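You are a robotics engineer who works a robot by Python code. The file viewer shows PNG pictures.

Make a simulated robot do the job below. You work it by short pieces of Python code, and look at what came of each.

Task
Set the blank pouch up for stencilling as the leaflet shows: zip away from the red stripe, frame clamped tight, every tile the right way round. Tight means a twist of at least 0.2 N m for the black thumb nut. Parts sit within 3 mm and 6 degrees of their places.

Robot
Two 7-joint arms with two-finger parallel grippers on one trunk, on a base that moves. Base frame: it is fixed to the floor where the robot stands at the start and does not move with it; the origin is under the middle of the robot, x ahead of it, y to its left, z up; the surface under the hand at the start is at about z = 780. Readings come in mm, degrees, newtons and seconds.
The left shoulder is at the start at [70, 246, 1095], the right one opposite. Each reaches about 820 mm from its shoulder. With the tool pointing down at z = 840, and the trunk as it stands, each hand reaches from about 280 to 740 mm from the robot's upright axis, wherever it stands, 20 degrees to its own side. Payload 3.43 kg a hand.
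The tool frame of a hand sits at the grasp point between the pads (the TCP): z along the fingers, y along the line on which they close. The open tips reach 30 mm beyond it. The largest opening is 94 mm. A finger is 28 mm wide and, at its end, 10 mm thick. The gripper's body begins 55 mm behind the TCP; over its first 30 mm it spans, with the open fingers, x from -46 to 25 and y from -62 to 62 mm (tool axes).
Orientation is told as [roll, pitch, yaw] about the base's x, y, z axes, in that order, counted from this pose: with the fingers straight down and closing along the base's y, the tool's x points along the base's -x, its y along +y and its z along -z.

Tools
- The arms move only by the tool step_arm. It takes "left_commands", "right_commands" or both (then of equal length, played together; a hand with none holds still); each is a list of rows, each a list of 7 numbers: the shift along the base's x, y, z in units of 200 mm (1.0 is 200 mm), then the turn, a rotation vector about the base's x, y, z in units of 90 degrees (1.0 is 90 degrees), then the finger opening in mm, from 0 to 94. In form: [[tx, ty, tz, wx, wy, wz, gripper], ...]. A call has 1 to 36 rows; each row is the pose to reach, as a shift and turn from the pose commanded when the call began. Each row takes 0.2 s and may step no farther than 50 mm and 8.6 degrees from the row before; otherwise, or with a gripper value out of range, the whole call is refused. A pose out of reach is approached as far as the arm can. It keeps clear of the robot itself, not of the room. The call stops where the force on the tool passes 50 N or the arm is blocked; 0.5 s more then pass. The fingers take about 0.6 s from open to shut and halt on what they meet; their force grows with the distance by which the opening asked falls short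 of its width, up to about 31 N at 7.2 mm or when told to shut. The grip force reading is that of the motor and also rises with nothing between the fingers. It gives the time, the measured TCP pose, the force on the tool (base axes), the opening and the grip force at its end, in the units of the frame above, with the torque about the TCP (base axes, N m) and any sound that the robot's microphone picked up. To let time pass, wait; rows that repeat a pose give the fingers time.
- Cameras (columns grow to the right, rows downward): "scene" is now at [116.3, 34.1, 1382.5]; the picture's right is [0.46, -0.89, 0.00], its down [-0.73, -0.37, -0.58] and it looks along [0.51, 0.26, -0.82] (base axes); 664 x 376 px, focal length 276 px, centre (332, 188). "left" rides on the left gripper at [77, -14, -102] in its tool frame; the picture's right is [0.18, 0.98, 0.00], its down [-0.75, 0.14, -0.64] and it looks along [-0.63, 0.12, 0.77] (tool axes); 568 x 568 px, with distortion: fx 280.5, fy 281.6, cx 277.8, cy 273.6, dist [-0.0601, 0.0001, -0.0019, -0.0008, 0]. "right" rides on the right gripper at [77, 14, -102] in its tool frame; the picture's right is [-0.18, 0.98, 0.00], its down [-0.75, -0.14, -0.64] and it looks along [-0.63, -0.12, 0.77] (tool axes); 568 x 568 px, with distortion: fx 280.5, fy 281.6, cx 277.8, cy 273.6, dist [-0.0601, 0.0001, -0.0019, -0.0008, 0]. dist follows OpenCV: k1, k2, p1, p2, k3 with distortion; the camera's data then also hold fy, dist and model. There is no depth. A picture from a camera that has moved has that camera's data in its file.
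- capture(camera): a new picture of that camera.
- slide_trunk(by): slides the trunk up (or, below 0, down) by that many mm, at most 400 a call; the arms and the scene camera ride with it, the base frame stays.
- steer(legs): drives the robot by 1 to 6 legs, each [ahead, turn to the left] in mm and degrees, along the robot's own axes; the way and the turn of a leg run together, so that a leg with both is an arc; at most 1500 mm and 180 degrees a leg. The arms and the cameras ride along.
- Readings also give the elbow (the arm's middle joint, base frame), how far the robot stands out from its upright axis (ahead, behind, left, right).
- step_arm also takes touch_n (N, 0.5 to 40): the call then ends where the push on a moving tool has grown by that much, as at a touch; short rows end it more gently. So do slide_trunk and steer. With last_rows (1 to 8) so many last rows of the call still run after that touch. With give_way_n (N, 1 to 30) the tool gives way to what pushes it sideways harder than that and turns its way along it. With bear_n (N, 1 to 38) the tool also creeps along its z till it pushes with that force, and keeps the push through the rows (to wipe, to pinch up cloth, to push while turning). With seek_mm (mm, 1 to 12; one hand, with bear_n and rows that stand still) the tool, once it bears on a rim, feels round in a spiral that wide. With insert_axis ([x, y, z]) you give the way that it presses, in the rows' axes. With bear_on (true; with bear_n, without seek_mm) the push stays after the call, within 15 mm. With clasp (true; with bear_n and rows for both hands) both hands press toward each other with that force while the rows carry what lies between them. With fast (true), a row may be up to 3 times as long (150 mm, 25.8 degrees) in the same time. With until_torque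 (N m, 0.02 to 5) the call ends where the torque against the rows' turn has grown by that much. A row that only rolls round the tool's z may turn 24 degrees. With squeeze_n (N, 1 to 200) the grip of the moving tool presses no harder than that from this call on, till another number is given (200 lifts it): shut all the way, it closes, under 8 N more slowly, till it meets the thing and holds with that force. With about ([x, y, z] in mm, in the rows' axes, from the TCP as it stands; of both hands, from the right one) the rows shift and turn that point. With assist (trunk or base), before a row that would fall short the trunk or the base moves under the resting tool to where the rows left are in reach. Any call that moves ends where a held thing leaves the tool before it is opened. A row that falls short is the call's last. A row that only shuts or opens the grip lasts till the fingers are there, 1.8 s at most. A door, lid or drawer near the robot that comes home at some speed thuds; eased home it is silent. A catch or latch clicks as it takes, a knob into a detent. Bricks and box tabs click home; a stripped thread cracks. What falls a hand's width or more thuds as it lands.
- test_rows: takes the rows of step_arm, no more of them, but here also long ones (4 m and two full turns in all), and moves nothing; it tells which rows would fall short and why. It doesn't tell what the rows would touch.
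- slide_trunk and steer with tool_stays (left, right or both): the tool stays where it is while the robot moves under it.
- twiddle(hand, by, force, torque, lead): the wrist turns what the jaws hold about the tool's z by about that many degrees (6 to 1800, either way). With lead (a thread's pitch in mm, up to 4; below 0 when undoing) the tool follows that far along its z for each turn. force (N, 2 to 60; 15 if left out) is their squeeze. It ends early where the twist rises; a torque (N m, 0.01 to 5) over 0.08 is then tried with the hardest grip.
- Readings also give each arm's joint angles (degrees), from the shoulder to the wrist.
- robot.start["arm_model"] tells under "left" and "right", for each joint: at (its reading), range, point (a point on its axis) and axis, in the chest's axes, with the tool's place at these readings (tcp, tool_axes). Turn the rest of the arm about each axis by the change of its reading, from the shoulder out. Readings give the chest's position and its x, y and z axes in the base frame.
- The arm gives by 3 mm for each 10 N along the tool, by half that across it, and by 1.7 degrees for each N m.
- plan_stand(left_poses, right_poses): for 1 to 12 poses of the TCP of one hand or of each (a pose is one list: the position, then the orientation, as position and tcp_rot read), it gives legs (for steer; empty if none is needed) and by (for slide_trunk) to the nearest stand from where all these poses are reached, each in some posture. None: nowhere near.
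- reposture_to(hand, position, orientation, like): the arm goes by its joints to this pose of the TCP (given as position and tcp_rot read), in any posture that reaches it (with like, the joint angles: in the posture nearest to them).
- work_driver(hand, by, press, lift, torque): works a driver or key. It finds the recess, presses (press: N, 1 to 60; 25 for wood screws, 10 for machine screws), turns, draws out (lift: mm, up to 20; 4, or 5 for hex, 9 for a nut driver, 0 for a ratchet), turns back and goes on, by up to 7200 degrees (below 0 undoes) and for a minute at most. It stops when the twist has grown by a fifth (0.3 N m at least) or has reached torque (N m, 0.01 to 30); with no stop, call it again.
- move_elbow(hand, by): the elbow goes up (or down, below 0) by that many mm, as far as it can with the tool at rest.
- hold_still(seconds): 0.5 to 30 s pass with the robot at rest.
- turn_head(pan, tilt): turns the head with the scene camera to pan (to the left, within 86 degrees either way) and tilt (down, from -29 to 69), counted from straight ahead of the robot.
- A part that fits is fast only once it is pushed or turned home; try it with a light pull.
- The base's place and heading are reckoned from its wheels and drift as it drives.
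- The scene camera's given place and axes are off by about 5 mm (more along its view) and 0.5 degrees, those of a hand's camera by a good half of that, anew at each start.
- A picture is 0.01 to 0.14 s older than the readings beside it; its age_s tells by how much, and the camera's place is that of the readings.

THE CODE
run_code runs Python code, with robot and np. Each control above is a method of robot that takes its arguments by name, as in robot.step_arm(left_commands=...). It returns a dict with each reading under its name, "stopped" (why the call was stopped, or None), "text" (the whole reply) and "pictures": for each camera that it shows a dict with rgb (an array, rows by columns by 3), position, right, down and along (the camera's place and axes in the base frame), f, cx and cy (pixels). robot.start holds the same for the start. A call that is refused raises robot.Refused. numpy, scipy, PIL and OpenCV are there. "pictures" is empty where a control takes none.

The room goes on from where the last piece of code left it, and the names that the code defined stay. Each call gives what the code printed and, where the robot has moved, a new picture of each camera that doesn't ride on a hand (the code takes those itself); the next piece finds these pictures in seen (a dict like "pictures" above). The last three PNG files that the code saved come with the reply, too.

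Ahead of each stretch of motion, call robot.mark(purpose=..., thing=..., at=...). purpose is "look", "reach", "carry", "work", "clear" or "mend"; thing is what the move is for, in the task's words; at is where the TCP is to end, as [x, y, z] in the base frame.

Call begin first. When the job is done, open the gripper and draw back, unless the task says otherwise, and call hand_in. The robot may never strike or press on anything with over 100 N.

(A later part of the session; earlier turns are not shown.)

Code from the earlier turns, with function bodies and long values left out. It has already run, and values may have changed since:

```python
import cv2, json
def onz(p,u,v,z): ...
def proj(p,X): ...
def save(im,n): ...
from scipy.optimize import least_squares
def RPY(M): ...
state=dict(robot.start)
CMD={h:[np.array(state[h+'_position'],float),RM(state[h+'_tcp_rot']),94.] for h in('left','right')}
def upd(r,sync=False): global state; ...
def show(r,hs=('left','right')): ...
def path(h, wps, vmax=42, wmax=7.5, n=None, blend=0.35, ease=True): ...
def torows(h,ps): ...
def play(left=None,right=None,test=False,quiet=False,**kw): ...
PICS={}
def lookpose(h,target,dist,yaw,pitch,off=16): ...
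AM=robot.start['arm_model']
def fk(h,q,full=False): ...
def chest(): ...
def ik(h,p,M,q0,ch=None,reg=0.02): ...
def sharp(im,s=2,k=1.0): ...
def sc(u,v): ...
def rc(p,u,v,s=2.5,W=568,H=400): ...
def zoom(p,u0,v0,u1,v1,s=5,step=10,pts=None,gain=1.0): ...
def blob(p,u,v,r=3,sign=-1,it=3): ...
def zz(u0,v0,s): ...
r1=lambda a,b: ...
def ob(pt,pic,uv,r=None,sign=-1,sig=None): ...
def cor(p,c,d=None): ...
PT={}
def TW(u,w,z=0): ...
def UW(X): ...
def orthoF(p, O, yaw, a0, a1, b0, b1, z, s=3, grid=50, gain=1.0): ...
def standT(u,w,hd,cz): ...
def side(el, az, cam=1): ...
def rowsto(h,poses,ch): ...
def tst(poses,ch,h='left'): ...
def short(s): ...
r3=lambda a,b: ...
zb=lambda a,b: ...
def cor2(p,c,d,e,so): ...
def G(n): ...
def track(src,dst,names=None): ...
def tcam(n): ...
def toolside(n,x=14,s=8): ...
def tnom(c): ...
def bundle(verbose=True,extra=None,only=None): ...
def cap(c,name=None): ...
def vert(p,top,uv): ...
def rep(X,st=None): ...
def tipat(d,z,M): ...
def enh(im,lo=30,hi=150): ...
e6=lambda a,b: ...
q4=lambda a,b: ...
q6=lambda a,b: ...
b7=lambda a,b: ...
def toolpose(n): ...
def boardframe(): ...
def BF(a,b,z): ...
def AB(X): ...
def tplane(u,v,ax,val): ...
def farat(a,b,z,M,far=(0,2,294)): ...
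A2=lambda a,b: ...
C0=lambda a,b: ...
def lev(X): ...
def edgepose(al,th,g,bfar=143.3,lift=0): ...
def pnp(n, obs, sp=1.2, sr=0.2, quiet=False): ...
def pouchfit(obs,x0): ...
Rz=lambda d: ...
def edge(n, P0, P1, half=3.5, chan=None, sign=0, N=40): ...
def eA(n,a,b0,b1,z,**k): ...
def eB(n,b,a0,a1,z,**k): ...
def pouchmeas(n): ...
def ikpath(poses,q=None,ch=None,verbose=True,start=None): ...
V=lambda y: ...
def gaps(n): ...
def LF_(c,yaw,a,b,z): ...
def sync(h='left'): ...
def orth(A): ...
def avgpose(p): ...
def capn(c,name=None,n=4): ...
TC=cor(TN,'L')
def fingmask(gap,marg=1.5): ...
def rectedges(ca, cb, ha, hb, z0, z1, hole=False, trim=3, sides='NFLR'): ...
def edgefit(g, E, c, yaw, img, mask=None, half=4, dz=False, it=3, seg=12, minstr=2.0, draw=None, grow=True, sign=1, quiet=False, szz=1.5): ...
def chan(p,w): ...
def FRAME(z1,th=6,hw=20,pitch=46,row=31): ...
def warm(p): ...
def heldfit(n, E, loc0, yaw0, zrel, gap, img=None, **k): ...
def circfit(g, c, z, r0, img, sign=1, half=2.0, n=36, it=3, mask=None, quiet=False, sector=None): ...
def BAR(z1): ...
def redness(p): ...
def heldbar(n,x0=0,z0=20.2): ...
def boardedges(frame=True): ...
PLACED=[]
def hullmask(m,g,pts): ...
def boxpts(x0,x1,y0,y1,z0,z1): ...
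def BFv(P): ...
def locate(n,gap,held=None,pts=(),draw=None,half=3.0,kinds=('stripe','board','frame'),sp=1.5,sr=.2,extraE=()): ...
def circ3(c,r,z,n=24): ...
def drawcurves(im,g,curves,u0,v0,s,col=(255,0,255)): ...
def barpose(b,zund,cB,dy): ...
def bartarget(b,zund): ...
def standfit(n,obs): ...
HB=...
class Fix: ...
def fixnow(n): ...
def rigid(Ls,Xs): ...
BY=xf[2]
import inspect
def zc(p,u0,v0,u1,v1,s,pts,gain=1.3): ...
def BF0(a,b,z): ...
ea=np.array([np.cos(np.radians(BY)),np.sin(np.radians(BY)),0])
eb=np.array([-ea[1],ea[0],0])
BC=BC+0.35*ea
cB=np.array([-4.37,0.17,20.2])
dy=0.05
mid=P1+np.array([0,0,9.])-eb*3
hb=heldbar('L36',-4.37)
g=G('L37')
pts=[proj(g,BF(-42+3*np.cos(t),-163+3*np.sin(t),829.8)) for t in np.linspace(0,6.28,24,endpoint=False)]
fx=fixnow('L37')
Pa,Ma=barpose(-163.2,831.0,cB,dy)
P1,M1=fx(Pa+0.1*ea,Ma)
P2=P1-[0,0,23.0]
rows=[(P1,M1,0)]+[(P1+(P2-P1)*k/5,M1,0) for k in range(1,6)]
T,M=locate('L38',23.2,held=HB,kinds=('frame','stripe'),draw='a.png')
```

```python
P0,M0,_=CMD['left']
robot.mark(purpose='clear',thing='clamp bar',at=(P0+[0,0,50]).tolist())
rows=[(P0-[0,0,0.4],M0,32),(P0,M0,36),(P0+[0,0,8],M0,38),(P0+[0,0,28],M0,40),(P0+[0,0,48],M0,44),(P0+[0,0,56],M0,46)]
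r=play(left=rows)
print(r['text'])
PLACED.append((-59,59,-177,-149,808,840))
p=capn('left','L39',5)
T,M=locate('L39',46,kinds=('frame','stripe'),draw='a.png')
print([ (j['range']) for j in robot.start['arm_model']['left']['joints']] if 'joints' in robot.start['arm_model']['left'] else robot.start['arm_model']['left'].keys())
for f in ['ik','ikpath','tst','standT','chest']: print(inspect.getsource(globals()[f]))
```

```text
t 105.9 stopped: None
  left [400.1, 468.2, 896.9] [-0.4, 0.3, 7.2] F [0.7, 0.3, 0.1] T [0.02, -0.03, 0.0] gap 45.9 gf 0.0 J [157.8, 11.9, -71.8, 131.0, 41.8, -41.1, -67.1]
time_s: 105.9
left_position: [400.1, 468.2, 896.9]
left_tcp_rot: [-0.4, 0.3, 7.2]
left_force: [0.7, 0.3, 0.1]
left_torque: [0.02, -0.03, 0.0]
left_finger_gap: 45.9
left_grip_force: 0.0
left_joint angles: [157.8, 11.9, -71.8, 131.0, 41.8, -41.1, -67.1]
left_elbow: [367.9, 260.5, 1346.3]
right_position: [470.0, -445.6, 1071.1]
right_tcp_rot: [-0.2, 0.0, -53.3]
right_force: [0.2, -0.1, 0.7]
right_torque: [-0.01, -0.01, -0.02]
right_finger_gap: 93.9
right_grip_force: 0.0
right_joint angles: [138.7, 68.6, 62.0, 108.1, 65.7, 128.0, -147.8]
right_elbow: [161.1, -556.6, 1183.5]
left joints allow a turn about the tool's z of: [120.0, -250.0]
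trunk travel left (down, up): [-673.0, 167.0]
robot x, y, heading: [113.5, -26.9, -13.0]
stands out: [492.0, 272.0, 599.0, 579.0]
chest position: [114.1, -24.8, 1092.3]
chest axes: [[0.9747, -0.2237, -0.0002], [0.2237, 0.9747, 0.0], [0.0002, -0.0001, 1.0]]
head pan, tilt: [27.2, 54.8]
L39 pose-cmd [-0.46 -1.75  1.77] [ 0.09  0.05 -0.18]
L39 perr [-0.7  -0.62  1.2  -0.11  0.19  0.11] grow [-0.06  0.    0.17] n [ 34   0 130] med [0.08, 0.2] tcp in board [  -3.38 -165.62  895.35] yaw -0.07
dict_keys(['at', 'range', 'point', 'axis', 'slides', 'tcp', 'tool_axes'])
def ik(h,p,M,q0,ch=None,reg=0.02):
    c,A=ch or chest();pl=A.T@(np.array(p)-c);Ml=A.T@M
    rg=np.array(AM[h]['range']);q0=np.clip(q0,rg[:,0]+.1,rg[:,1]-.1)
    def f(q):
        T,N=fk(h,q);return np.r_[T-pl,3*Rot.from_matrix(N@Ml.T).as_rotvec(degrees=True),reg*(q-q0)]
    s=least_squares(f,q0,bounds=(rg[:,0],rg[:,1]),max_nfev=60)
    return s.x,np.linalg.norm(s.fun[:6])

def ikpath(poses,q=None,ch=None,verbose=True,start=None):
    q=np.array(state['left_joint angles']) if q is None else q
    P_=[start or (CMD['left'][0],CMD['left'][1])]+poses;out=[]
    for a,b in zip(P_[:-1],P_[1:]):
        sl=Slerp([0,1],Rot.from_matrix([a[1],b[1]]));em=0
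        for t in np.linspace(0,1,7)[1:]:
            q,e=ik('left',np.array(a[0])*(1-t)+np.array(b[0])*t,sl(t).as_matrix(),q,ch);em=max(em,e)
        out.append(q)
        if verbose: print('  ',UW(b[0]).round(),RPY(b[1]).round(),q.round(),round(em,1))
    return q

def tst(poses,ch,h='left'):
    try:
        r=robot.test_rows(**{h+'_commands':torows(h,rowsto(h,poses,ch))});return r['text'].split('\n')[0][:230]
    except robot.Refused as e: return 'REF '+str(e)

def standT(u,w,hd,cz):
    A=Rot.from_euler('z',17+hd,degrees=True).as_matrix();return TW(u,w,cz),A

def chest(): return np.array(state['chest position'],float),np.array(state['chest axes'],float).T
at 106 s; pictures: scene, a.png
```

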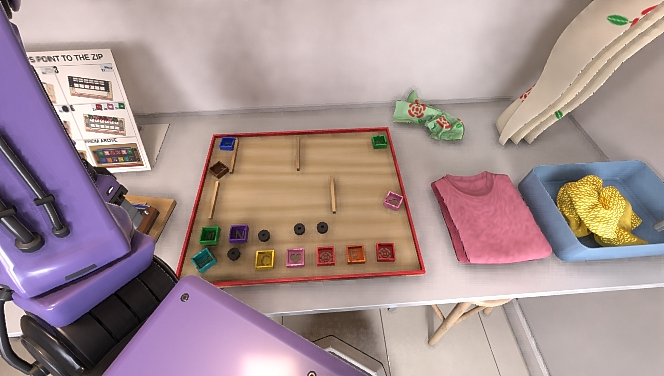

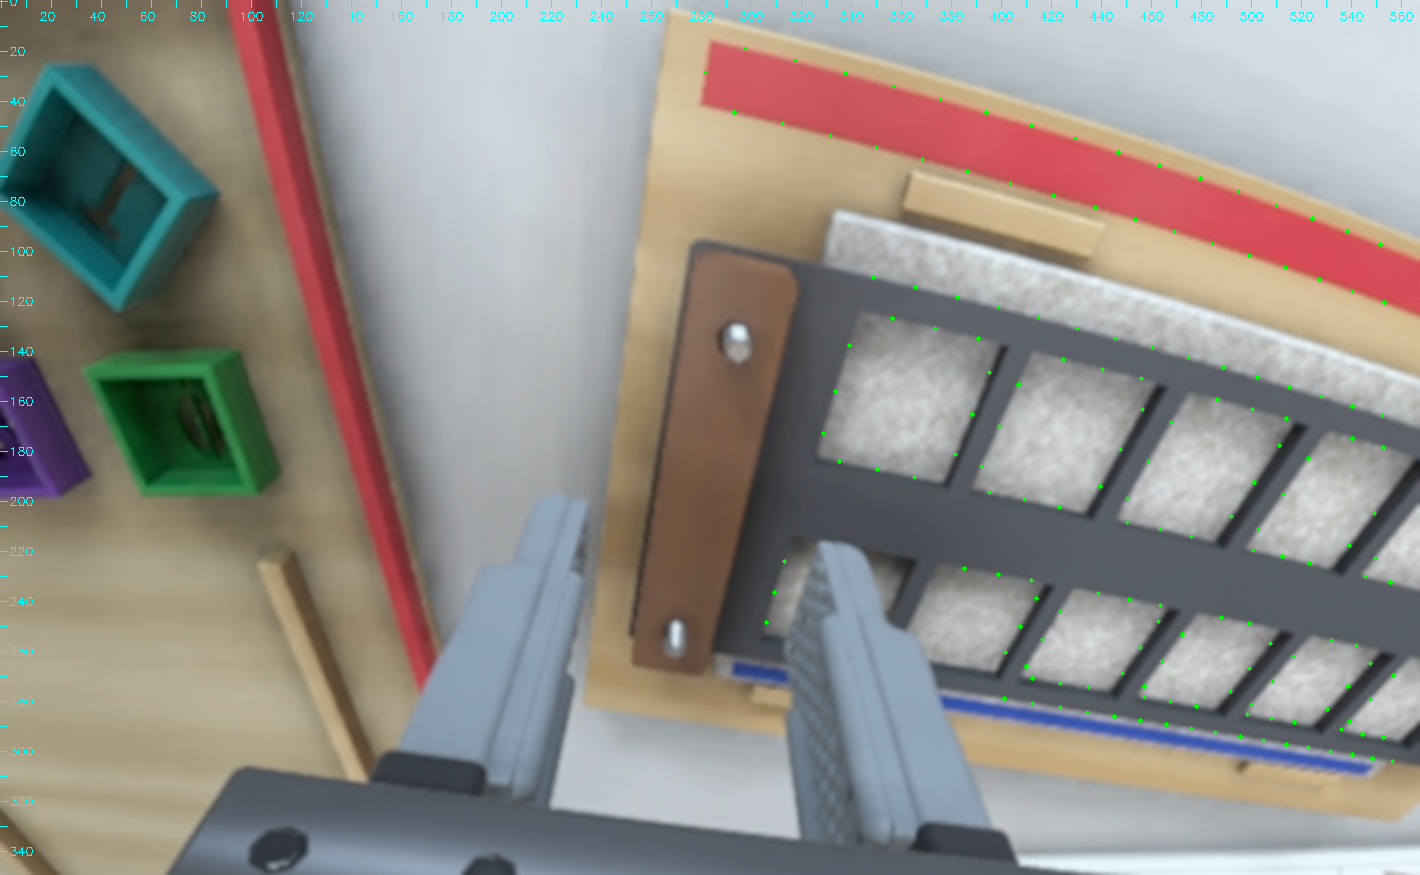

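```python
s=capn('scene','S39',4);g=G('S39')
for uv in((200,317),(300,312),(450,303),(600,288),(660,284)): print(uv,UW(onz(g,*uv,780)).round())
save(zoom(s,200,270,560,376,3.8,gain=1.4),'a.png')
print('studs',[UW(BF(a,b,0)).round() for a in(-42,42) for b in(-163,163)])
def PZ(X,yaw): return [*map(float,X),0,0,float(yaw)]
poses=[PZ(BF(42,163,880),7),PZ(BF(42,163,850),7),PZ(BF(-42,163,850),7),PZ(BF(-42,-163,850),7),PZ([405.9,247.2,820],7),PZ([514.4,73.8,820],7),PZ(TW(444,-216,825),-73),PZ(TW(448,180,825),-30),PZ(BF(31,115,840),-83),PZ(TW(805,184,825),0)]
r=robot.plan_stand(left_poses=poses);print(r['text'])
print(AM['left']['range'])
```

```text
(200, 317) [337. 171. 780.]
(300, 312) [335. -28. 780.]
(450, 303) [ 335. -336.  780.]
(600, 288) [ 346. -662.  780.]
(660, 284) [ 347. -795.  780.]
studs [array([479., 340.,   0.]), array([535., 661.,   0.]), array([562., 325.,   0.]), array([618., 647.,   0.])]
legs: [[0.0, -45.0], [-212.1, 0.0], [0.0, 45.0]]
by: -100.0
[[-66.0, 170.0], [-23.0, 147.0], [-147.0, 147.0], [2.0, 144.0], [-164.0, 164.0], [-164.0, 164.0], [-172.0, 172.0]]
at 106 s; pictures: scene, a.png
```

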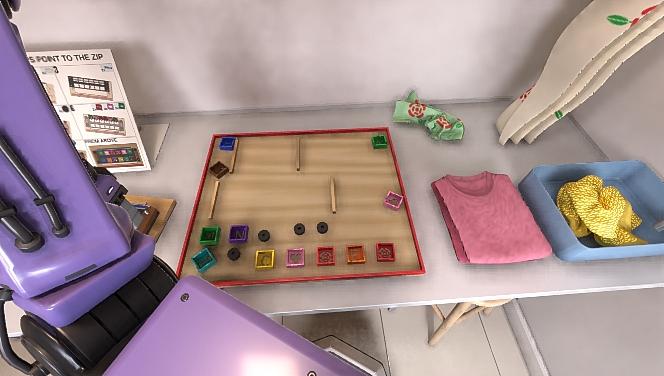

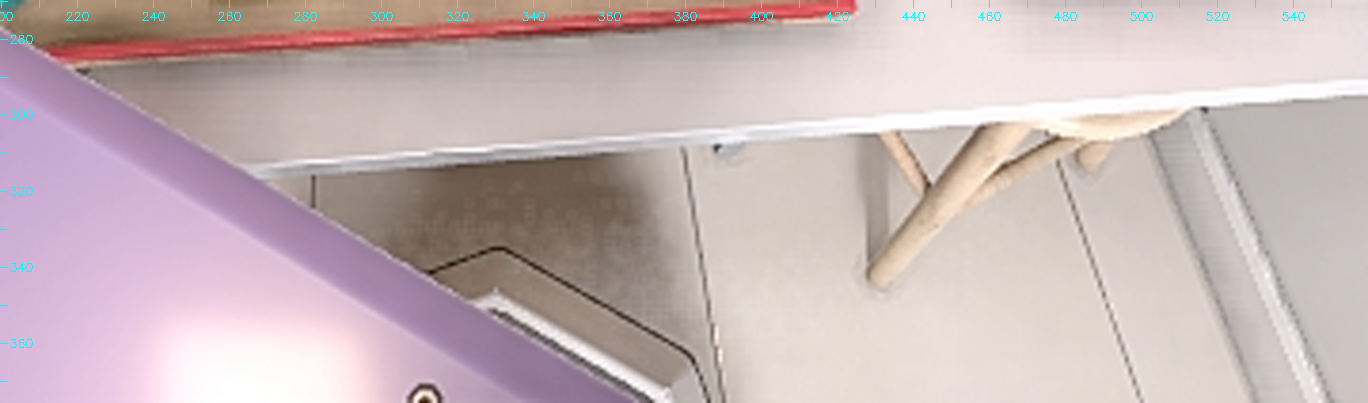

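```python
chC=standT(100,-20,-10,1092)
tests={'FLstud':(BF(42,163,852),7),'FLstudH':(BF(42,163,885),7),'FLy':(BF(42,163,852),50),'NL':(BF(-42,163,852),7),'NR':(BF(-42,-163,852),7),'NRH':(BF(-42,-163,885),7),'FR':(BF(42,-163,852),7),
 'n1':(np.array([405.9,247.2,821]),7),'n1H':(np.array([405.9,247.2,870]),7),'n2':(np.array([463.1,198.8,821]),7),'n3':(np.array([498.2,124.8,821]),7),
 'red2':(TW(444,-216,825),-73),'pink1':(TW(444,-19,825),-73),'C':(TW(444,46,825),-73),'CH':(TW(444,46,875),-73),'green1':(TW(509,179,825),-73),'I':(TW(448,180,825),-120),'IH':(TW(448,180,875),-120),
 'wTL':(BF(31,115,842),-83),'wBR':(BF(-31,-115,842),-83),'wBRH':(BF(-31,-115,880),-83),'L':(TW(705,193,825),-30),'P':(TW(805,184,825),0)}
q=np.array(state['left_joint angles'])
for k,(X,y) in tests.items():
    qq,e=ik('left',X,V(y),q,chC);print(k,qq.round(),round(e,1),'|',tst([(X,V(y))],chC)[:120])
ims=[]
for n in PICS:
    if n[0]!='L':continue
    g=G(n)
    for k in('n1','n2','n3','n4'):
        X=np.r_[PT[k][:2],800];d=X-g['position']
        if d@g['along']<30 or np.linalg.norm(d)>260: continue
        qq=proj(g,X)
        if 45<qq[0]<520 and 45<qq[1]<300:
            u,v=qq.astype(int);im=zoom(g,u-42,v-42,u+42,v+42,4,gain=2);cv2.putText(im,n+k+' %d'%np.linalg.norm(d),(60,320),0,.7,(0,255,0),2);ims.append(im)
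print(len(ims));ims=ims[:12]
while len(ims)%4: ims.append(np.zeros_like(ims[0]))
save(np.vstack([np.hstack(ims[i:i+4]) for i in range(0,len(ims),4)]),'a.png')
save(np.vstack([np.hstack([PICS[n]['rgb'] for n in l]) for l in [[n for n in PICS if n[0]=='S'][i:i+2] for i in (0,2)]]),'b.png')
```

```text
FLstud [115.  44. -44.  46.  49. -78. -45.] 0.1 | every row is in reach
FLstudH [120.  43. -46.  47.  49. -81. -43.] 0.1 | every row is in reach
FLy [113.  43. -46.  46.  54. -79.  -3.] 0.1 | every row is in reach
NL [131.  44. -53.  66.  41. -66. -58.] 0.0 | every row is in reach
NR [150.   1. -36. 134.  47. -30. -61.] 0.0 | every row is in reach
NRH [154.  -4. -39. 135.  47. -38. -57.] 0.0 | every row is in reach
FR [141.  -3. -33. 118.  51. -41. -49.] 0.0 | every row is in reach
n1 [154. -21.   6. 139.  61. -23. -32.] 0.0 | left hand would fall short: row 1 (row 1: joint 4 at its end (1 is at the shoulder); short by 285.0 mm and 15.0 degrees;
n1H [166. -23.   7. 141.  54. -34. -20.] 0.0 | left hand would fall short: row 1 (row 1: joint 4 at its end (1 is at the shoulder); short by 282.0 mm and 15.0 degrees;
n2 [150. -23.  11. 126.  43. -27.  -5.] 0.0 | left hand would fall short: row 1 (row 1: joint 4 at its end (1 is at the shoulder); short by 346.0 mm and 15.0 degrees;
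n3 [146. -23.  20. 114.  23. -32.  25.] 0.1 | left hand would fall short: row 1 (row 1: joint 4 at its end (1 is at the shoulder); short by 431.0 mm and 16.0 degrees;
red2 [126. -23.  48.  88. -24. -54.  10.] 0.1 | left hand would fall short: row 1 (row 1: joint 4 at its end (1 is at the shoulder); short by 628.0 mm and 88.0 degrees;
pink1 [155. -23.  29. 127.  23. -24. -53.] 0.0 | left hand would fall short: row 1 (row 1: joint 4 at its end (1 is at the shoulder); short by 428.0 mm and 83.0 degrees;
C [156. -20.  21. 135.  33. -20. -75.] 0.0 | left hand would fall short: row 1 (row 1: joint 4 at its end (1 is at the shoulder); short by 361.0 mm and 79.0 degrees;
CH [168. -18.  23. 137.  33. -31. -69.] 0.0 | left hand would fall short: row 1 (row 1: joint 4 at its end (1 is at the shoulder); short by 357.0 mm and 79.0 degrees;
green1 [149.  -3.  -5. 132.  23. -20. -94.] 0.0 | every row is in reach
I [ 154.    3.   -2.  144.   -5.  -12. -119.] 1.7 | left hand would fall short: row 1 (row 1: joint 4 at its end (1 is at the shoulder); short by 218.0 mm and 98.0 degrees;
IH [ 165.    1.   -3.  144.    7.  -27. -123.] 8.8 | left hand would fall short: row 1 (row 1: joint 4 at its end (1 is at the shoulder); short by 214.0 mm and 98.0 degrees;
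wTL [ 133.   43.  -38.   67.   23.  -62. -132.] 0.0 | every row is in reach
wBR [ 157.   22.  -37.  125.    1.  -28. -119.] 0.0 | every row is in reach
wBRH [ 163.   17.  -38.  126.    4.  -35. -118.] 0.0 | every row is in reach
L [123. -12. -23.  85.  51. -55. -53.] 0.0 | every row is in reach
P [103.  -6. -33.  45.  60. -77.  -5.] 0.1 | every row is in reach
7
at 106 s; pictures: scene, a.png, b.png
```

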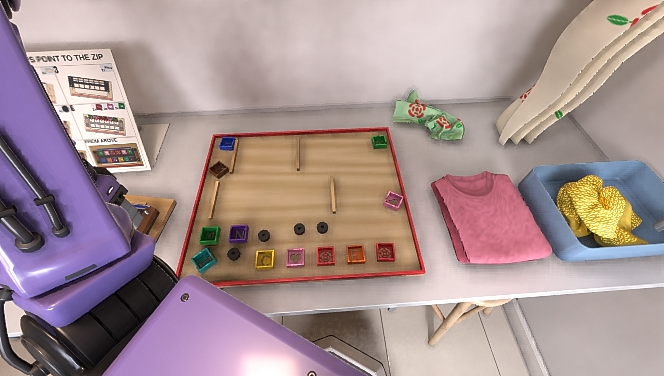

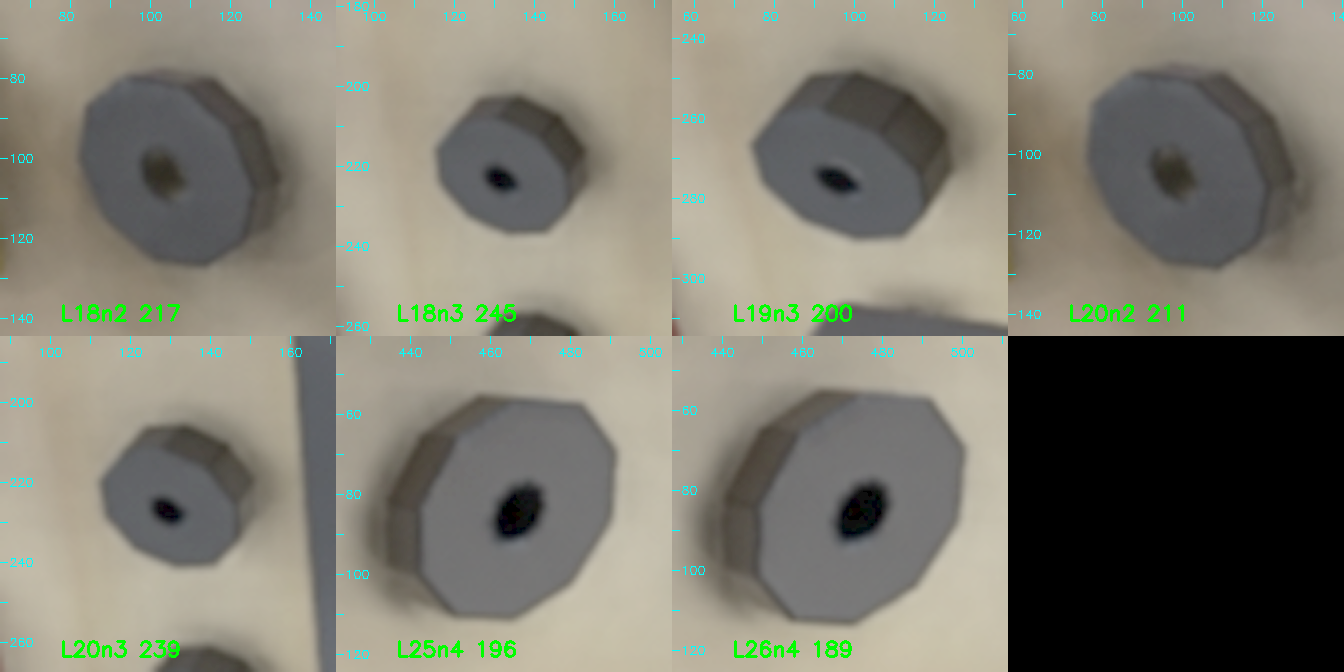

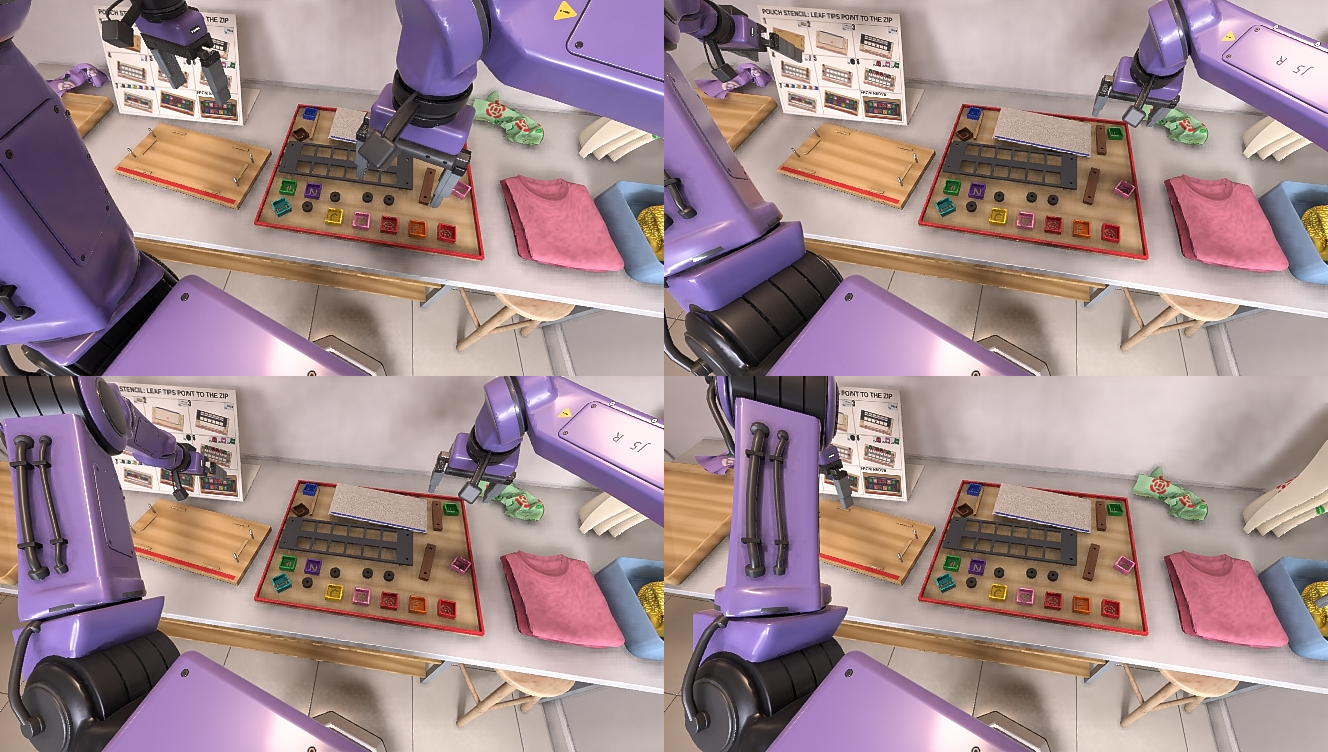

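```python
for hd,cz in((-10,1092),(-14,1092),(-10,1150)):
    chC=standT(100,-20,hd,cz);print(hd,cz)
    for k in ['FLstudH','n1','n1H','n2','n3','red2','pink1','C','CH','I','IH']:
        X,y=tests[k]
        via=[(TW(520,340,890),V(7)),(TW(540,200,890),V((7+y)/2)),(X+[0,0,0],V(y))]
        print('  ',k,tst(via,chC)[:200])
```

```text
-10 1092
   FLstudH every row is in reach
   n1 every row is in reach
   n1H every row is in reach
   n2 every row is in reach
   n3 left hand would fall short: row 3 (row 3: the arm would meet the robot's body; short by 71.0 mm and 0.0 degrees; another posture of the arm reaches the last pose; with assist the robot looks for a pla
   red2 left hand would fall short: row 3 (row 3: the arm would meet the robot's body; short by 176.0 mm and 16.0 degrees; another posture of the arm reaches the last pose; with assist the robot looks for a p
   pink1 left hand would fall short: row 3 (row 3: the arm would meet the robot's body; short by 12.0 mm and 2.0 degrees; another posture of the arm reaches the last pose; with assist the robot looks for a pla
   C every row is in reach
   CH every row is in reach
   I left hand would fall short: row 3 (row 3: joint 4 at its end (1 is at the shoulder); short by 6.0 mm and 3.0 degrees; the last pose is in reach with the trunk moved by 50.0 mm; with assist the robot l
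   IH left hand would fall short: row 3 (row 3: joint 4 at its end (1 is at the shoulder); short by 16.0 mm and 10.0 degrees; the last pose is in reach with the trunk moved by 100.0 mm; with assist the robo
-14 1092
   FLstudH every row is in reach
   n1 every row is in reach
   n1H left hand would fall short: row 3 (row 3: joint 4 at its end (1 is at the shoulder); short by 9.0 mm and 0.0 degrees; the last pose is in reach with the trunk moved by 50.0 mm; with assist the robot l
   n2 every row is in reach
   n3 left hand would fall short: row 3 (row 3: the arm would meet the robot's body; short by 57.0 mm and 0.0 degrees; another posture of the arm reaches the last pose; with assist the robot looks for a pla
   red2 left hand would fall short: row 3 (row 3: the arm would meet the robot's body; short by 154.0 mm and 14.0 degrees; another posture of the arm reaches the last pose; with assist the robot looks for a p
   pink1 left hand would fall short: row 3 (row 3: the arm would meet the robot's body; short by 9.0 mm and 2.0 degrees; another posture of the arm reaches the last pose; with assist the robot looks for a plac
   C every row is in reach
   CH every row is in reach
   I left hand would fall short: row 3 (row 3: joint 4 at its end (1 is at the shoulder); short by 34.0 mm and 18.0 degrees; the last pose is in reach with the trunk moved by 50.0 mm; with assist the robot
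   IH left hand would fall short: row 3 (row 3: joint 4 at its end (1 is at the shoulder); short by 35.0 mm and 23.0 degrees; the last pose is in reach with the trunk moved by 100.0 mm; with assist the robo
-10 1150
   FLstudH every row is in reach
   n1 every row is in reach
   n1H every row is in reach
   n2 left hand would fall short: row 3 (row 3: the arm would meet the robot's body; short by 40.0 mm and 0.0 degrees; another posture of the arm reaches the last pose; with assist the robot looks for a pla
   n3 left hand would fall short: row 3 (row 3: the arm would meet the robot's body; short by 130.0 mm and 0.0 degrees; another posture of the arm reaches the last pose; with assist the robot looks for a pl
   red2 left hand would fall short: row 3 (row 3: the arm would meet the robot's body; short by 263.0 mm and 24.0 degrees; another posture of the arm reaches the last pose; with assist the robot looks for a p
   pink1 left hand would fall short: row 3 (row 3: the arm would meet the robot's body; short by 72.0 mm and 12.0 degrees; another posture of the arm reaches the last pose; with assist the robot looks for a pl
   C left hand would fall short: row 3 (row 3: the arm would meet the robot's body; short by 9.0 mm and 2.0 degrees; another posture of the arm reaches the last pose; with assist the robot looks for a plac
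   CH every row is in reach
   I every row is in reach
   IH every row is in reach
at 106 s; pictures: scene
```

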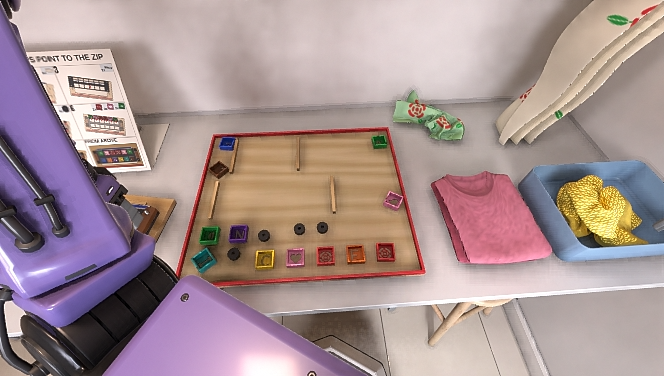

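```python
import time
tests['n4']=(np.array([514.4,73.8,821]),7);tests['E']=(TW(444,-150,825),-73);tests['red1']=(TW(444,-85,825),-73);tests['pink2']=(TW(577,-259,825),-15);tests['green2']=(TW(787,-257,825),-68);tests['N']=(TW(509,112,825),-73);tests['g1H']=(TW(509,179,870),-73)
def chk(st,keys,verbose=False):
    ch=standT(*st);S=np.array(st[:2])+263*np.array([np.cos(np.radians(st[2]+75.3)),np.sin(np.radians(st[2]+75.3))]);bad=[]
    for k in keys:
        X,y=tests[k];U=UW(X)
        via=[(TW(S[0]+290,S[1]+170,st[3]-200),V(7)),(X+[0,0,0],V(y))] if U[1]>S[1] else [(TW(S[0]+290,S[1]+170,st[3]-200),V(7)),(TW(S[0]+330,S[1]-20,st[3]-210),V((7+y)/2)),(X+[0,0,0],V(y))]
        t=tst(via,ch)
        if 'every' not in t:
            bad.append(k+':'+('body' if 'body' in t else 'j4' if 'joint 4' in t else 'o')+t[t.find('short by')+8:].split('mm')[0].strip())
    print(st,S.round(),bad);return bad
t0=time.time()
for st in[(14,-9,-30,1092),(30,30,-30,1092),(60,30,-25,1092),(60,10,-22,1092),(20,50,-35,1092),(50,50,-35,1092),(40,30,-25,1092),(30,30,-30,1150)]:
    chk(st,['FLstudH','n1H','n3','n4','red2','red1','pink1','CH','IH','g1H','P','L','pink2','wBRH'])
print(time.time()-t0)
```

```text
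(14, -9, -30, 1092) [199. 178.] ['FLstudH:o10.0', 'IH:o5.0']
(30, 30, -30, 1092) [215. 217.] ['IH:j419.0']
(60, 30, -25, 1092) [228. 232.] ['n4:body22.0', 'red2:body147.0', 'red1:body41.0', 'IH:j433.0']
(60, 10, -22, 1092) [217. 221.] ['n3:body32.0', 'n4:body82.0', 'red2:body144.0', 'red1:body21.0', 'IH:j422.0']
(20, 50, -35, 1092) [221. 220.] ['IH:j424.0']
(50, 50, -35, 1092) [251. 220.] ['n1H:j435.0', 'n4:body12.0', 'red1:body9.0', 'IH:j453.0']
(40, 30, -25, 1092) [208. 232.] ['n3:body22.0', 'n4:body74.0', 'IH:j411.0']
(30, 30, -30, 1150) [215. 217.] ['red2:body97.0', 'red1:body31.0', 'IH:j47.0']
38.435100078582764
at 106 s; pictures: scene
```

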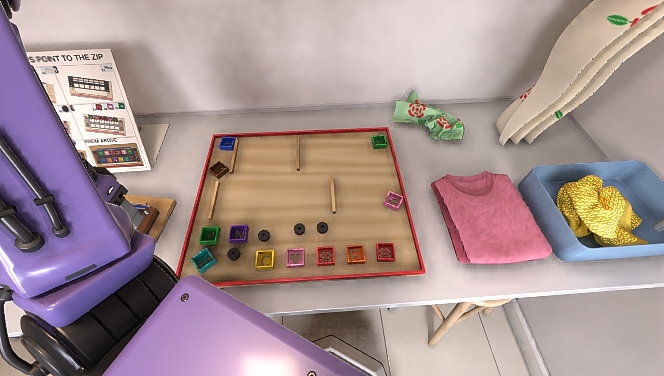

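```python
g=G('S39');print([UW(onz(g,*uv,0)).round() for uv in((515,300),(530,340),(548,372),(430,343))])
def polyE(n,ap,z0,z1,trim=1.2):
    E=[];h=ap*np.tan(np.pi/n)-trim
    for k in range(n):
        t=2*np.pi*k/n;nn=np.array([np.cos(t),np.sin(t)]);tt=np.array([-nn[1],nn[0]]);E.append((ap*nn-h*tt,ap*nn+h*tt,nn,z0,z1))
    return E
def prismfit(g,c,img,n=10,ap=13.3,z0=788,z1=803,mask=None,yaws=None,draw=None,fitz=False,half=3.,sap=.5,quiet=False):
    # silhouette of a regular prism; yaw = direction of a flat's normal
    def hull(x):
        t=np.radians(x[2]+180/n)+2*np.pi*np.arange(n)/n;r=x[3]/np.cos(np.pi/n);P2=np.c_[x[0]+r*np.cos(t),x[1]+r*np.sin(t)]
        q=proj(g,np.r_[np.c_[P2,np.full(n,z0)],np.c_[P2,np.full(n,z1+x[4])]]);return q[cv2.convexHull(q.astype(np.float32),returnPoints=False)[:,0]]
    x=np.array([c[0],c[1],0,ap,0.]);ppm=np.linalg.norm(np.ptp(hull(x),axis=0))/(2.9*ap)
    def edges(x,hf):
        H=hull(x);cen=H.mean(0);out=[]
        for a,b in zip(H,np.roll(H,-1,0)):
            L=np.linalg.norm(b-a);t=(b-a)/max(L,1e-6);nn=np.array([t[1],-t[0]]);nn*=np.sign(nn@(a-cen))
            for d in np.arange(.7,L,1.5):
                s=np.arange(-hf,hf+.01,.2);q=(a+t*d+s[:,None]*nn).astype(np.float32)
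                if q.min()<1 or q.max()>566 or (mask is not None and mask[q[:,1].round().astype(int),q[:,0].round().astype(int)].any()): continue
                gr=np.gradient(cv2.remap(img,q[None,:,0],q[None,:,1],cv2.INTER_CUBIC)[0]);i=int(np.argmax(gr))
                if 1<i<len(s)-2 and gr[i]>0:
                    ww=np.clip(gr-.5*gr[i],0,None)*(np.abs(s-s[i])<2);out.append(a+t*d+nn*(ww*s).sum()/ww.sum())
        return np.array(out)
    def res(x,Q):
        H=hull(x);cen=H.mean(0);t=np.roll(H,-1,0)-H;t/=np.linalg.norm(t,axis=1)[:,None]+1e-9;nn=np.c_[t[:,1],-t[:,0]];nn*=np.sign(((H-cen)*nn).sum(1))[:,None]
        return np.r_[((Q[:,None]-H[None])*nn[None]).sum(2).max(1)/.3,(x[3]-ap)/sap,x[4]/(1. if fitz else .001)]
    for hf in(half*ppm,max(3,1.5*ppm)):
        Q=edges(x,hf);best=None
        for y in (yaws if yaws is not None else np.arange(0,360/n,90/n)):
            x0=x.copy();x0[2]=y;so=least_squares(res,x0,args=(Q,),loss='cauchy',f_scale=1.5)
            if best is None or so.cost<best.cost: best=so
        x=best.x
    x[2]%=360/n
    if not quiet: print('prism',x,'n',len(Q),'med px',np.median(np.abs(best.fun[:-2]*.3)).round(2))
    if draw:
        H=hull(x);u0,v0=np.maximum(H.min(0).astype(int)-15,0);u1,v1=H.max(0).astype(int)+15;s=int(700/max(u1-u0,v1-v0));im=zc(g,u0,v0,u1,v1,s,Q,gain=1.8)
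        cv2.polylines(im,[((H-[u0,v0]+.5)*s).astype(np.int32)],True,(0,255,0),1);save(im,draw)
    return x
NUT={}
for n,k in(('L25','n4'),('L26','n4'),('L18','n3'),('L19','n3'),('L18','n2'),('L20','n2')):
    g=G(n);print(n,k,end=' ');NUT[k]=prismfit(g,PT[k],chan(g,[1,0,0]),draw={'L26n4':'a.png','L19n3':'b.png'}.get(n+k))
```

```text
[array([ 482., -973.,    0.]), array([ 315., -966.,   -0.]), array([ 196., -986.,    0.]), array([ 329., -523.,    0.])]
L25 n4 prism [514.7   73.95  16.69  12.69   0.  ] n 122 med px 0.13
L26 n4 prism [514.41  74.78  16.3   12.76   0.  ] n 122 med px 0.18
L18 n3 Traceback (most recent call last):
  File "code97", line 41, in <module>
    g=G(n);print(n,k,end=' ');NUT[k]=prismfit(g,PT[k],chan(g,[1,0,0]),draw={'L26n4':'a.png','L19n3':'b.png'}.get(n+k))
                                     ~~~~~~~~^^^^^^^^^^^^^^^^^^^^^^^^^^^^^^^^^^^^^^^^^^^^^^^^^^^^^^^^^^^^^^^^^^^^^^^^^
  File "code97", line 30, in prismfit
    x0=x.copy();x0[2]=y;so=least_squares(res,x0,args=(Q,),loss='cauchy',f_scale=1.5)
                           ~~~~~~~~~~~~~^^^^^^^^^^^^^^^^^^^^^^^^^^^^^^^^^^^^^^^^^^^^
  File "code97", line 26, in res
    return np.r_[((Q[:,None]-H[None])*nn[None]).sum(2).max(1)/.3,(x[3]-ap)/sap,x[4]/(1. if fitz else .001)]
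                 ~~~~~~~~~~~~~~~~~~~~~~~~~~~~~~~~~~~~~~~~~^^^
ValueError: zero-size array to reduction operation maximum which has no identity
at 106 s; pictures: a.png
```

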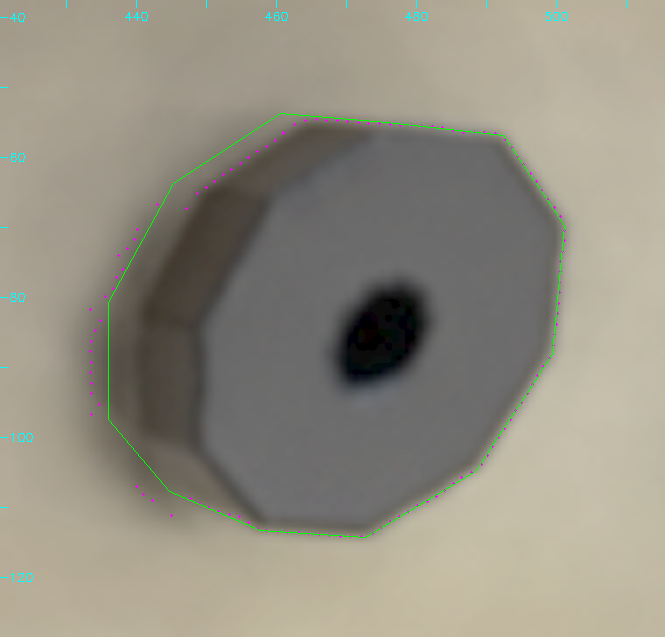

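```python
src=inspect.getsource(prismfit).replace("np.full(n,z0)]","np.full(n,z0+x[5])]").replace("ap,0.]);ppm","ap,0.,0.]);ppm").replace("x[4]/(1. if fitz else .001)]","x[4]/(1. if fitz else .001),x[5]/sz0]").replace("quiet=False):","quiet=False,sz0=2.):").replace("best.fun[:-2]","best.fun[:-3]").replace("ap=13.3,z0=788","ap=12.7,z0=793.5").replace("so=least_squares(res,x0,args=(Q,),loss='cauchy',f_scale=1.5)","so=least_squares(res,x0,args=(Q,),loss='cauchy',f_scale=1.5,bounds=(x0-[9,9,60,3,9,9],x0+[9,9,60,3,9,9]))")
PRISMSRC=src;exec(src)
for n,k in(('L25','n4'),('L26','n4'),('L18','n3'),('L19','n3'),('L18','n2'),('L20','n2')):
    g=G(n);print(n,k,end=' ')
    try: NUT[k]=prismfit(g,PT[k],chan(g,[1,0,0]),half=2.5,draw={'L26n4':'a.png','L19n3':'b.png'}.get(n+k))
    except Exception as e: print(e)
```

```text
L25 n4 prism [514.68  73.99  16.98  12.67   0.    -1.06] n 121 med px 0.08
L26 n4 prism [514.37  74.87  16.95  12.71   0.    -0.97] n 121 med px 0.1
L18 n3 prism [498.58 125.18  17.95  12.53   0.    -0.88] n 77 med px 0.07
L19 n3 prism [498.81 126.59  17.8   12.43   0.    -0.88] n 97 med px 0.07
L18 n2 prism [463.42 198.66   1.82  12.57   0.    -1.42] n 105 med px 0.14
L20 n2 prism [463.45 199.14   1.84  12.55   0.    -1.44] n 110 med px 0.18
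at 106 s; pictures: a.png, b.png
```

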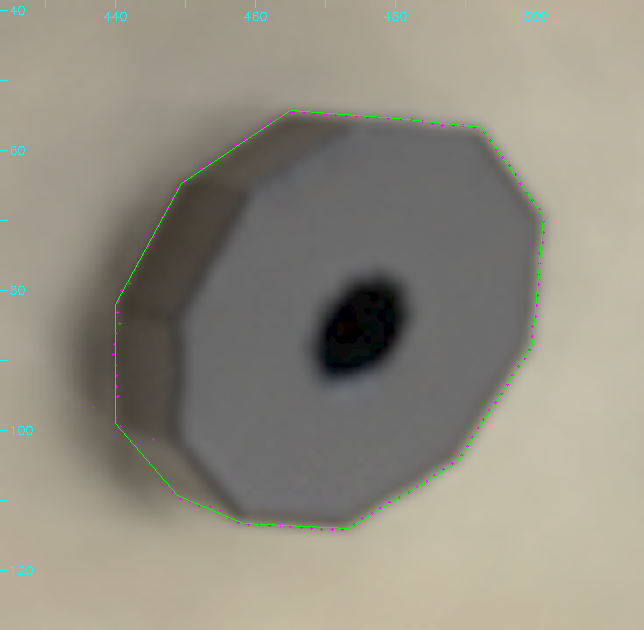

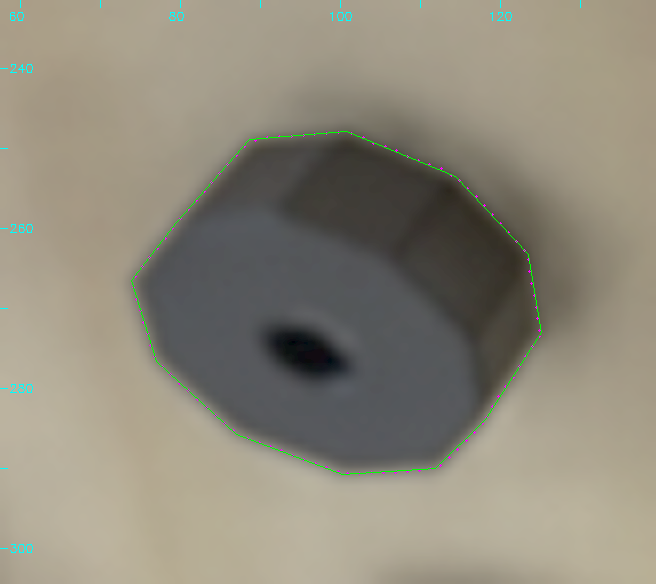

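```python
print(PICS.keys().__len__(), CMD['left'][0])
ZN=821.0
X=np.r_[NUT['n4'][:2],ZN];yaw=-1.0
H=rep(X+[0,0,32])
rows=path('left',[(rep(TW(565,200,897)),V(4),46),(rep(TW(560,20,885)),V(0),46),(H+[2,2,10],V(yaw),46),(H,V(yaw),46)],vmax=44)
r=play(left=rows,test=True)
if 'every' in r['text']:
    robot.mark(purpose='reach',thing='black thumb nut',at=rep(X).tolist())
    r=play(left=rows)
    p=capn('left','L40',5);g=G('L40')
    x=prismfit(g,X,chan(g,[1,0,0]),ap=12.55,z0=792.5,mask=fingmask(46),draw='b.png')
    save(zoom(p,0,0,568,350,2.4,gain=1.4),'a.png')
```

```text
66 [400.62 469.37 894.75]
every row is in reach
t 108.9 stopped: None
  left [516.0, 76.9, 853.8] [0.1, 0.3, -1.1] F [0.0, -0.2, -0.1] T [0.01, 0.01, 0.0] gap 45.9 gf 0.0 J [156.8, -13.6, 7.8, 132.3, 29.8, -28.3, 10.9]
L40 pose-cmd [-1.99  0.66  1.25] [ 0.16  0.22 -0.1 ]
prism [512.59  74.11  16.65  12.58   0.    -0.17] n 96 med px 0.14
at 109 s; pictures: scene, b.png, a.png
```

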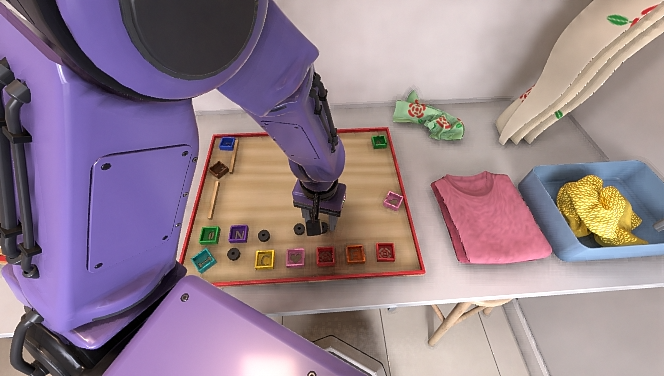

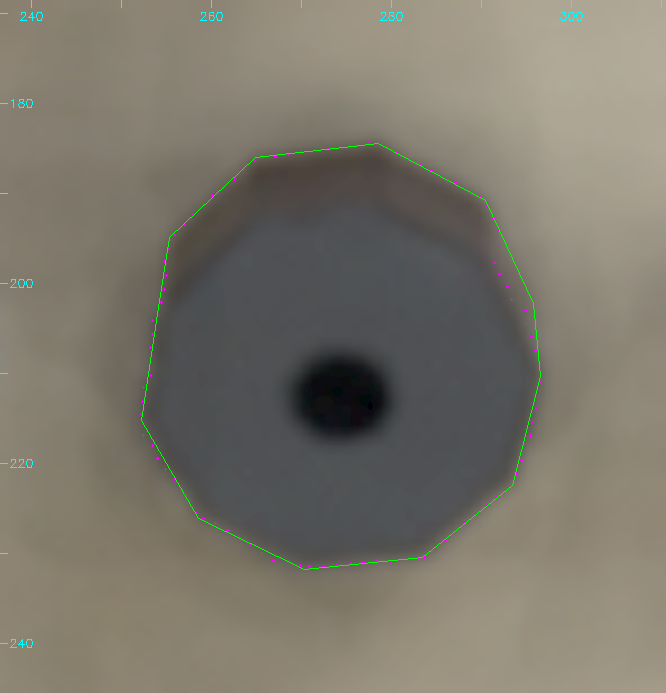

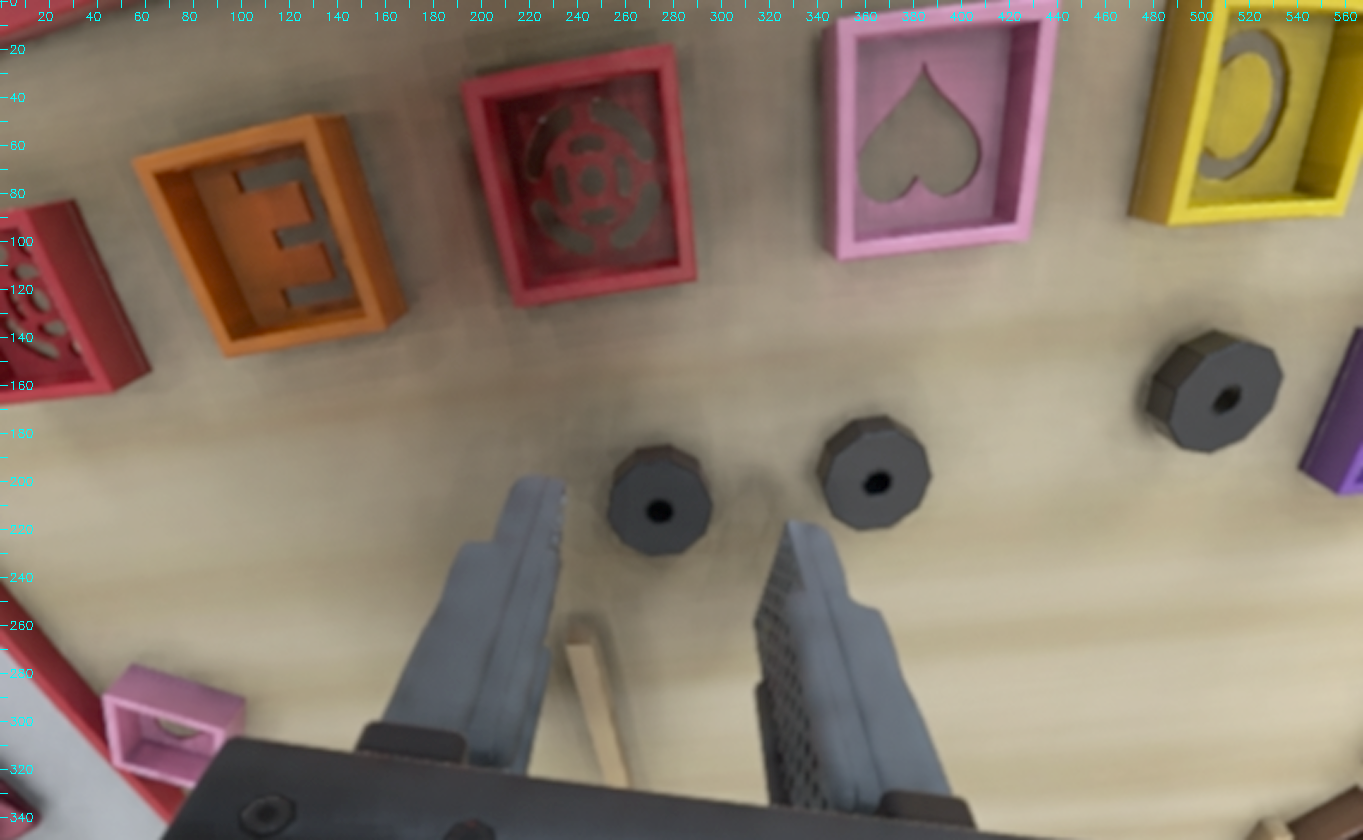

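```python
fx=fixnow('L40');print(fx.dp)
P1,M1=fx(np.r_[x[:2],821.0],V(-1.3));print(P1-CMD['left'][0])
assert -36<(P1-CMD['left'][0])[2]<-28
rows=path('left',[(P1+[0,0,16],M1,40),(P1,M1,36)],vmax=14)
r=play(left=rows,touch_n=6)
p=capn('left','L41',5);g=G('L41');T,M=toolpose('L41')
x=prismfit(g,X,chan(g,[1,0,0]),ap=12.55,z0=792.5,mask=fingmask(36),draw='b.png',sap=.1,fitz=True)
print('nut top in tool',M.T@(np.r_[x[:2],803+x[4]]-T),T)
h=circfit(g,x[:2],803+x[4],2.8,chan(g,[1,1,1]),half=1.5);print(M.T@(h[0]-T))
```

```text
[ 5.19 -0.34 -1.25]
[  0.21  -1.42 -33.25]
t 110.7 stopped: None
  left [515.2, 73.3, 821.4] [0.0, -0.1, -1.1] F [0.4, -0.4, -0.5] T [-0.01, 0.0, 0.01] gap 35.8 gf 0.0 J [149.6, -13.2, 7.8, 130.9, 28.9, -21.0, 8.1]
L41 pose-cmd [-2.11 -0.7   1.51] [0.16 0.07 0.06]
prism [513.09  73.85  16.92  12.48  -0.57  -0.33] n 91 med px 0.18
nut top in tool [-0.55  1.1  18.83] [512.47  72.76 821.26]
  circle [513.31  73.89] r 3.26 n 36 res 0.09
[-0.76  1.15 18.83]
at 111 s; pictures: scene, b.png
```

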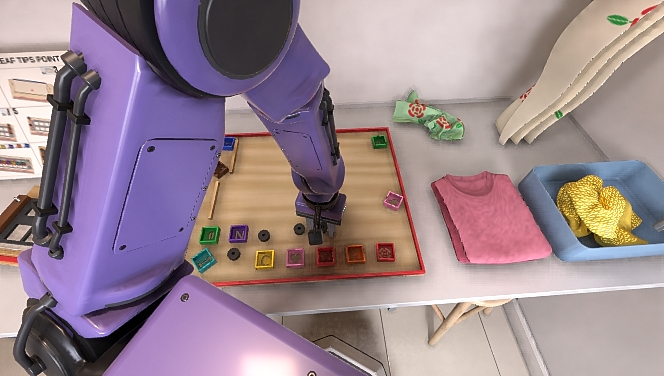

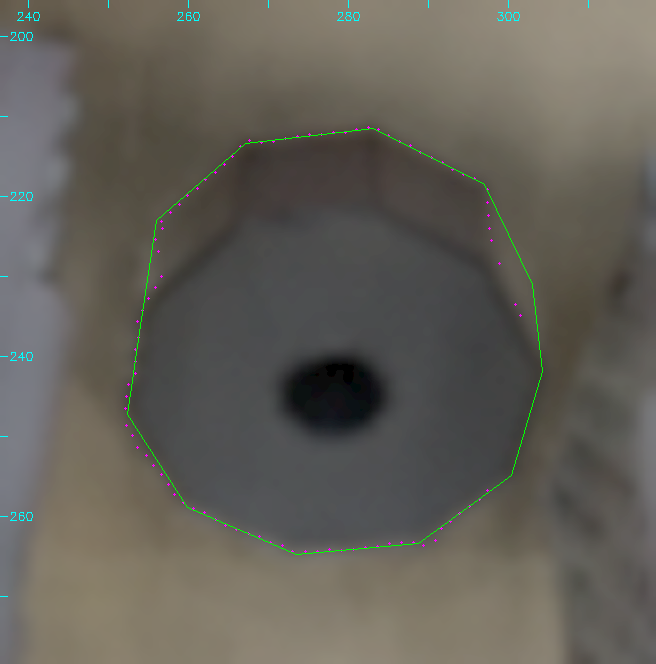

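```python
P0,M0,_=CMD['left'];P1=P0+M@np.array([-0.65,1.0,0]);
rows=[(P1,M0,31),(P1,M0,0)]
r=play(left=rows)
p=capn('left','L42',4);g=G('L42');T,M=toolpose('L42');gap=state['left_finger_gap']
h=circfit(g,x[:2],802.5,3.2,chan(g,[1,1,1]),half=1.5);print(M.T@(h[0]-T),T)
robot.mark(purpose='carry',thing='black thumb nut',at=rep(BF(-42,-163,862)).tolist())
r=play(left=path('left',[(P1+[0,0,58],M0,0)],vmax=25))
p=capn('left','L43',5);g=G('L43');T,M=toolpose('L43')
def heldnut(n,z0=18.7,draw=None):
    p=PICS[n];g=dict(TC);g['rgb']=p['rgb']
    # work in tool axes flipped so that z is up
    F=np.diag([-1.,1,-1])
    for k in('position','right','down','along'): g[k]=F@np.array(TC[k])
    h=circfit(g,[0,0],-z0,3.2,chan(g,[1,1,1]),half=2,quiet=True);c=F@h[0];print('hole in tool',c,'r',round(h[1],2))
    if draw:
        pts=[proj(g,np.r_[h[0][:2]+r_*np.array([np.cos(t),np.sin(t)]),-z0]) for r_ in(h[1],13.14) for t in np.radians(np.arange(0,360,36))]
        save(zc(g,235,195,320,285,9,pts,gain=1.8),draw)
    return c
cN=heldnut('L43',draw='b.png');save(zoom(p,0,0,568,350,2.4,gain=1.4),'a.png')
```

```text
t 111.3 stopped: None
  left [516.7, 75.0, 820.7] [0.0, -0.1, -1.1] F [-0.4, -0.3, -0.6] T [-0.02, -0.04, 0.01] gap 26.3 gf 31.0 J [149.5, -13.1, 7.6, 130.9, 28.8, -21.0, 8.0]
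L42 pose-cmd [-2.11 -0.21  1.  ] [0.17 0.09 0.05]
  circle [514.21  74.58] r 3.31 n 36 res 0.1
[-1.02  0.37 18.26] [513.14  74.23 820.75]
t 112.6 stopped: None
  left [519.0, 75.6, 878.2] [0.0, -0.1, -1.1] F [0.3, -0.3, 0.4] T [0.04, 0.0, 0.02] gap 26.3 gf 31.5 J [161.5, -11.9, 8.3, 132.8, 26.4, -32.5, 15.8]
L43 pose-cmd [-0.8   0.86  0.56] [0.16 0.09 0.05]
hole in tool [-1.3   0.42 18.7 ] r 3.42
at 113 s; pictures: scene, b.png, a.png
```

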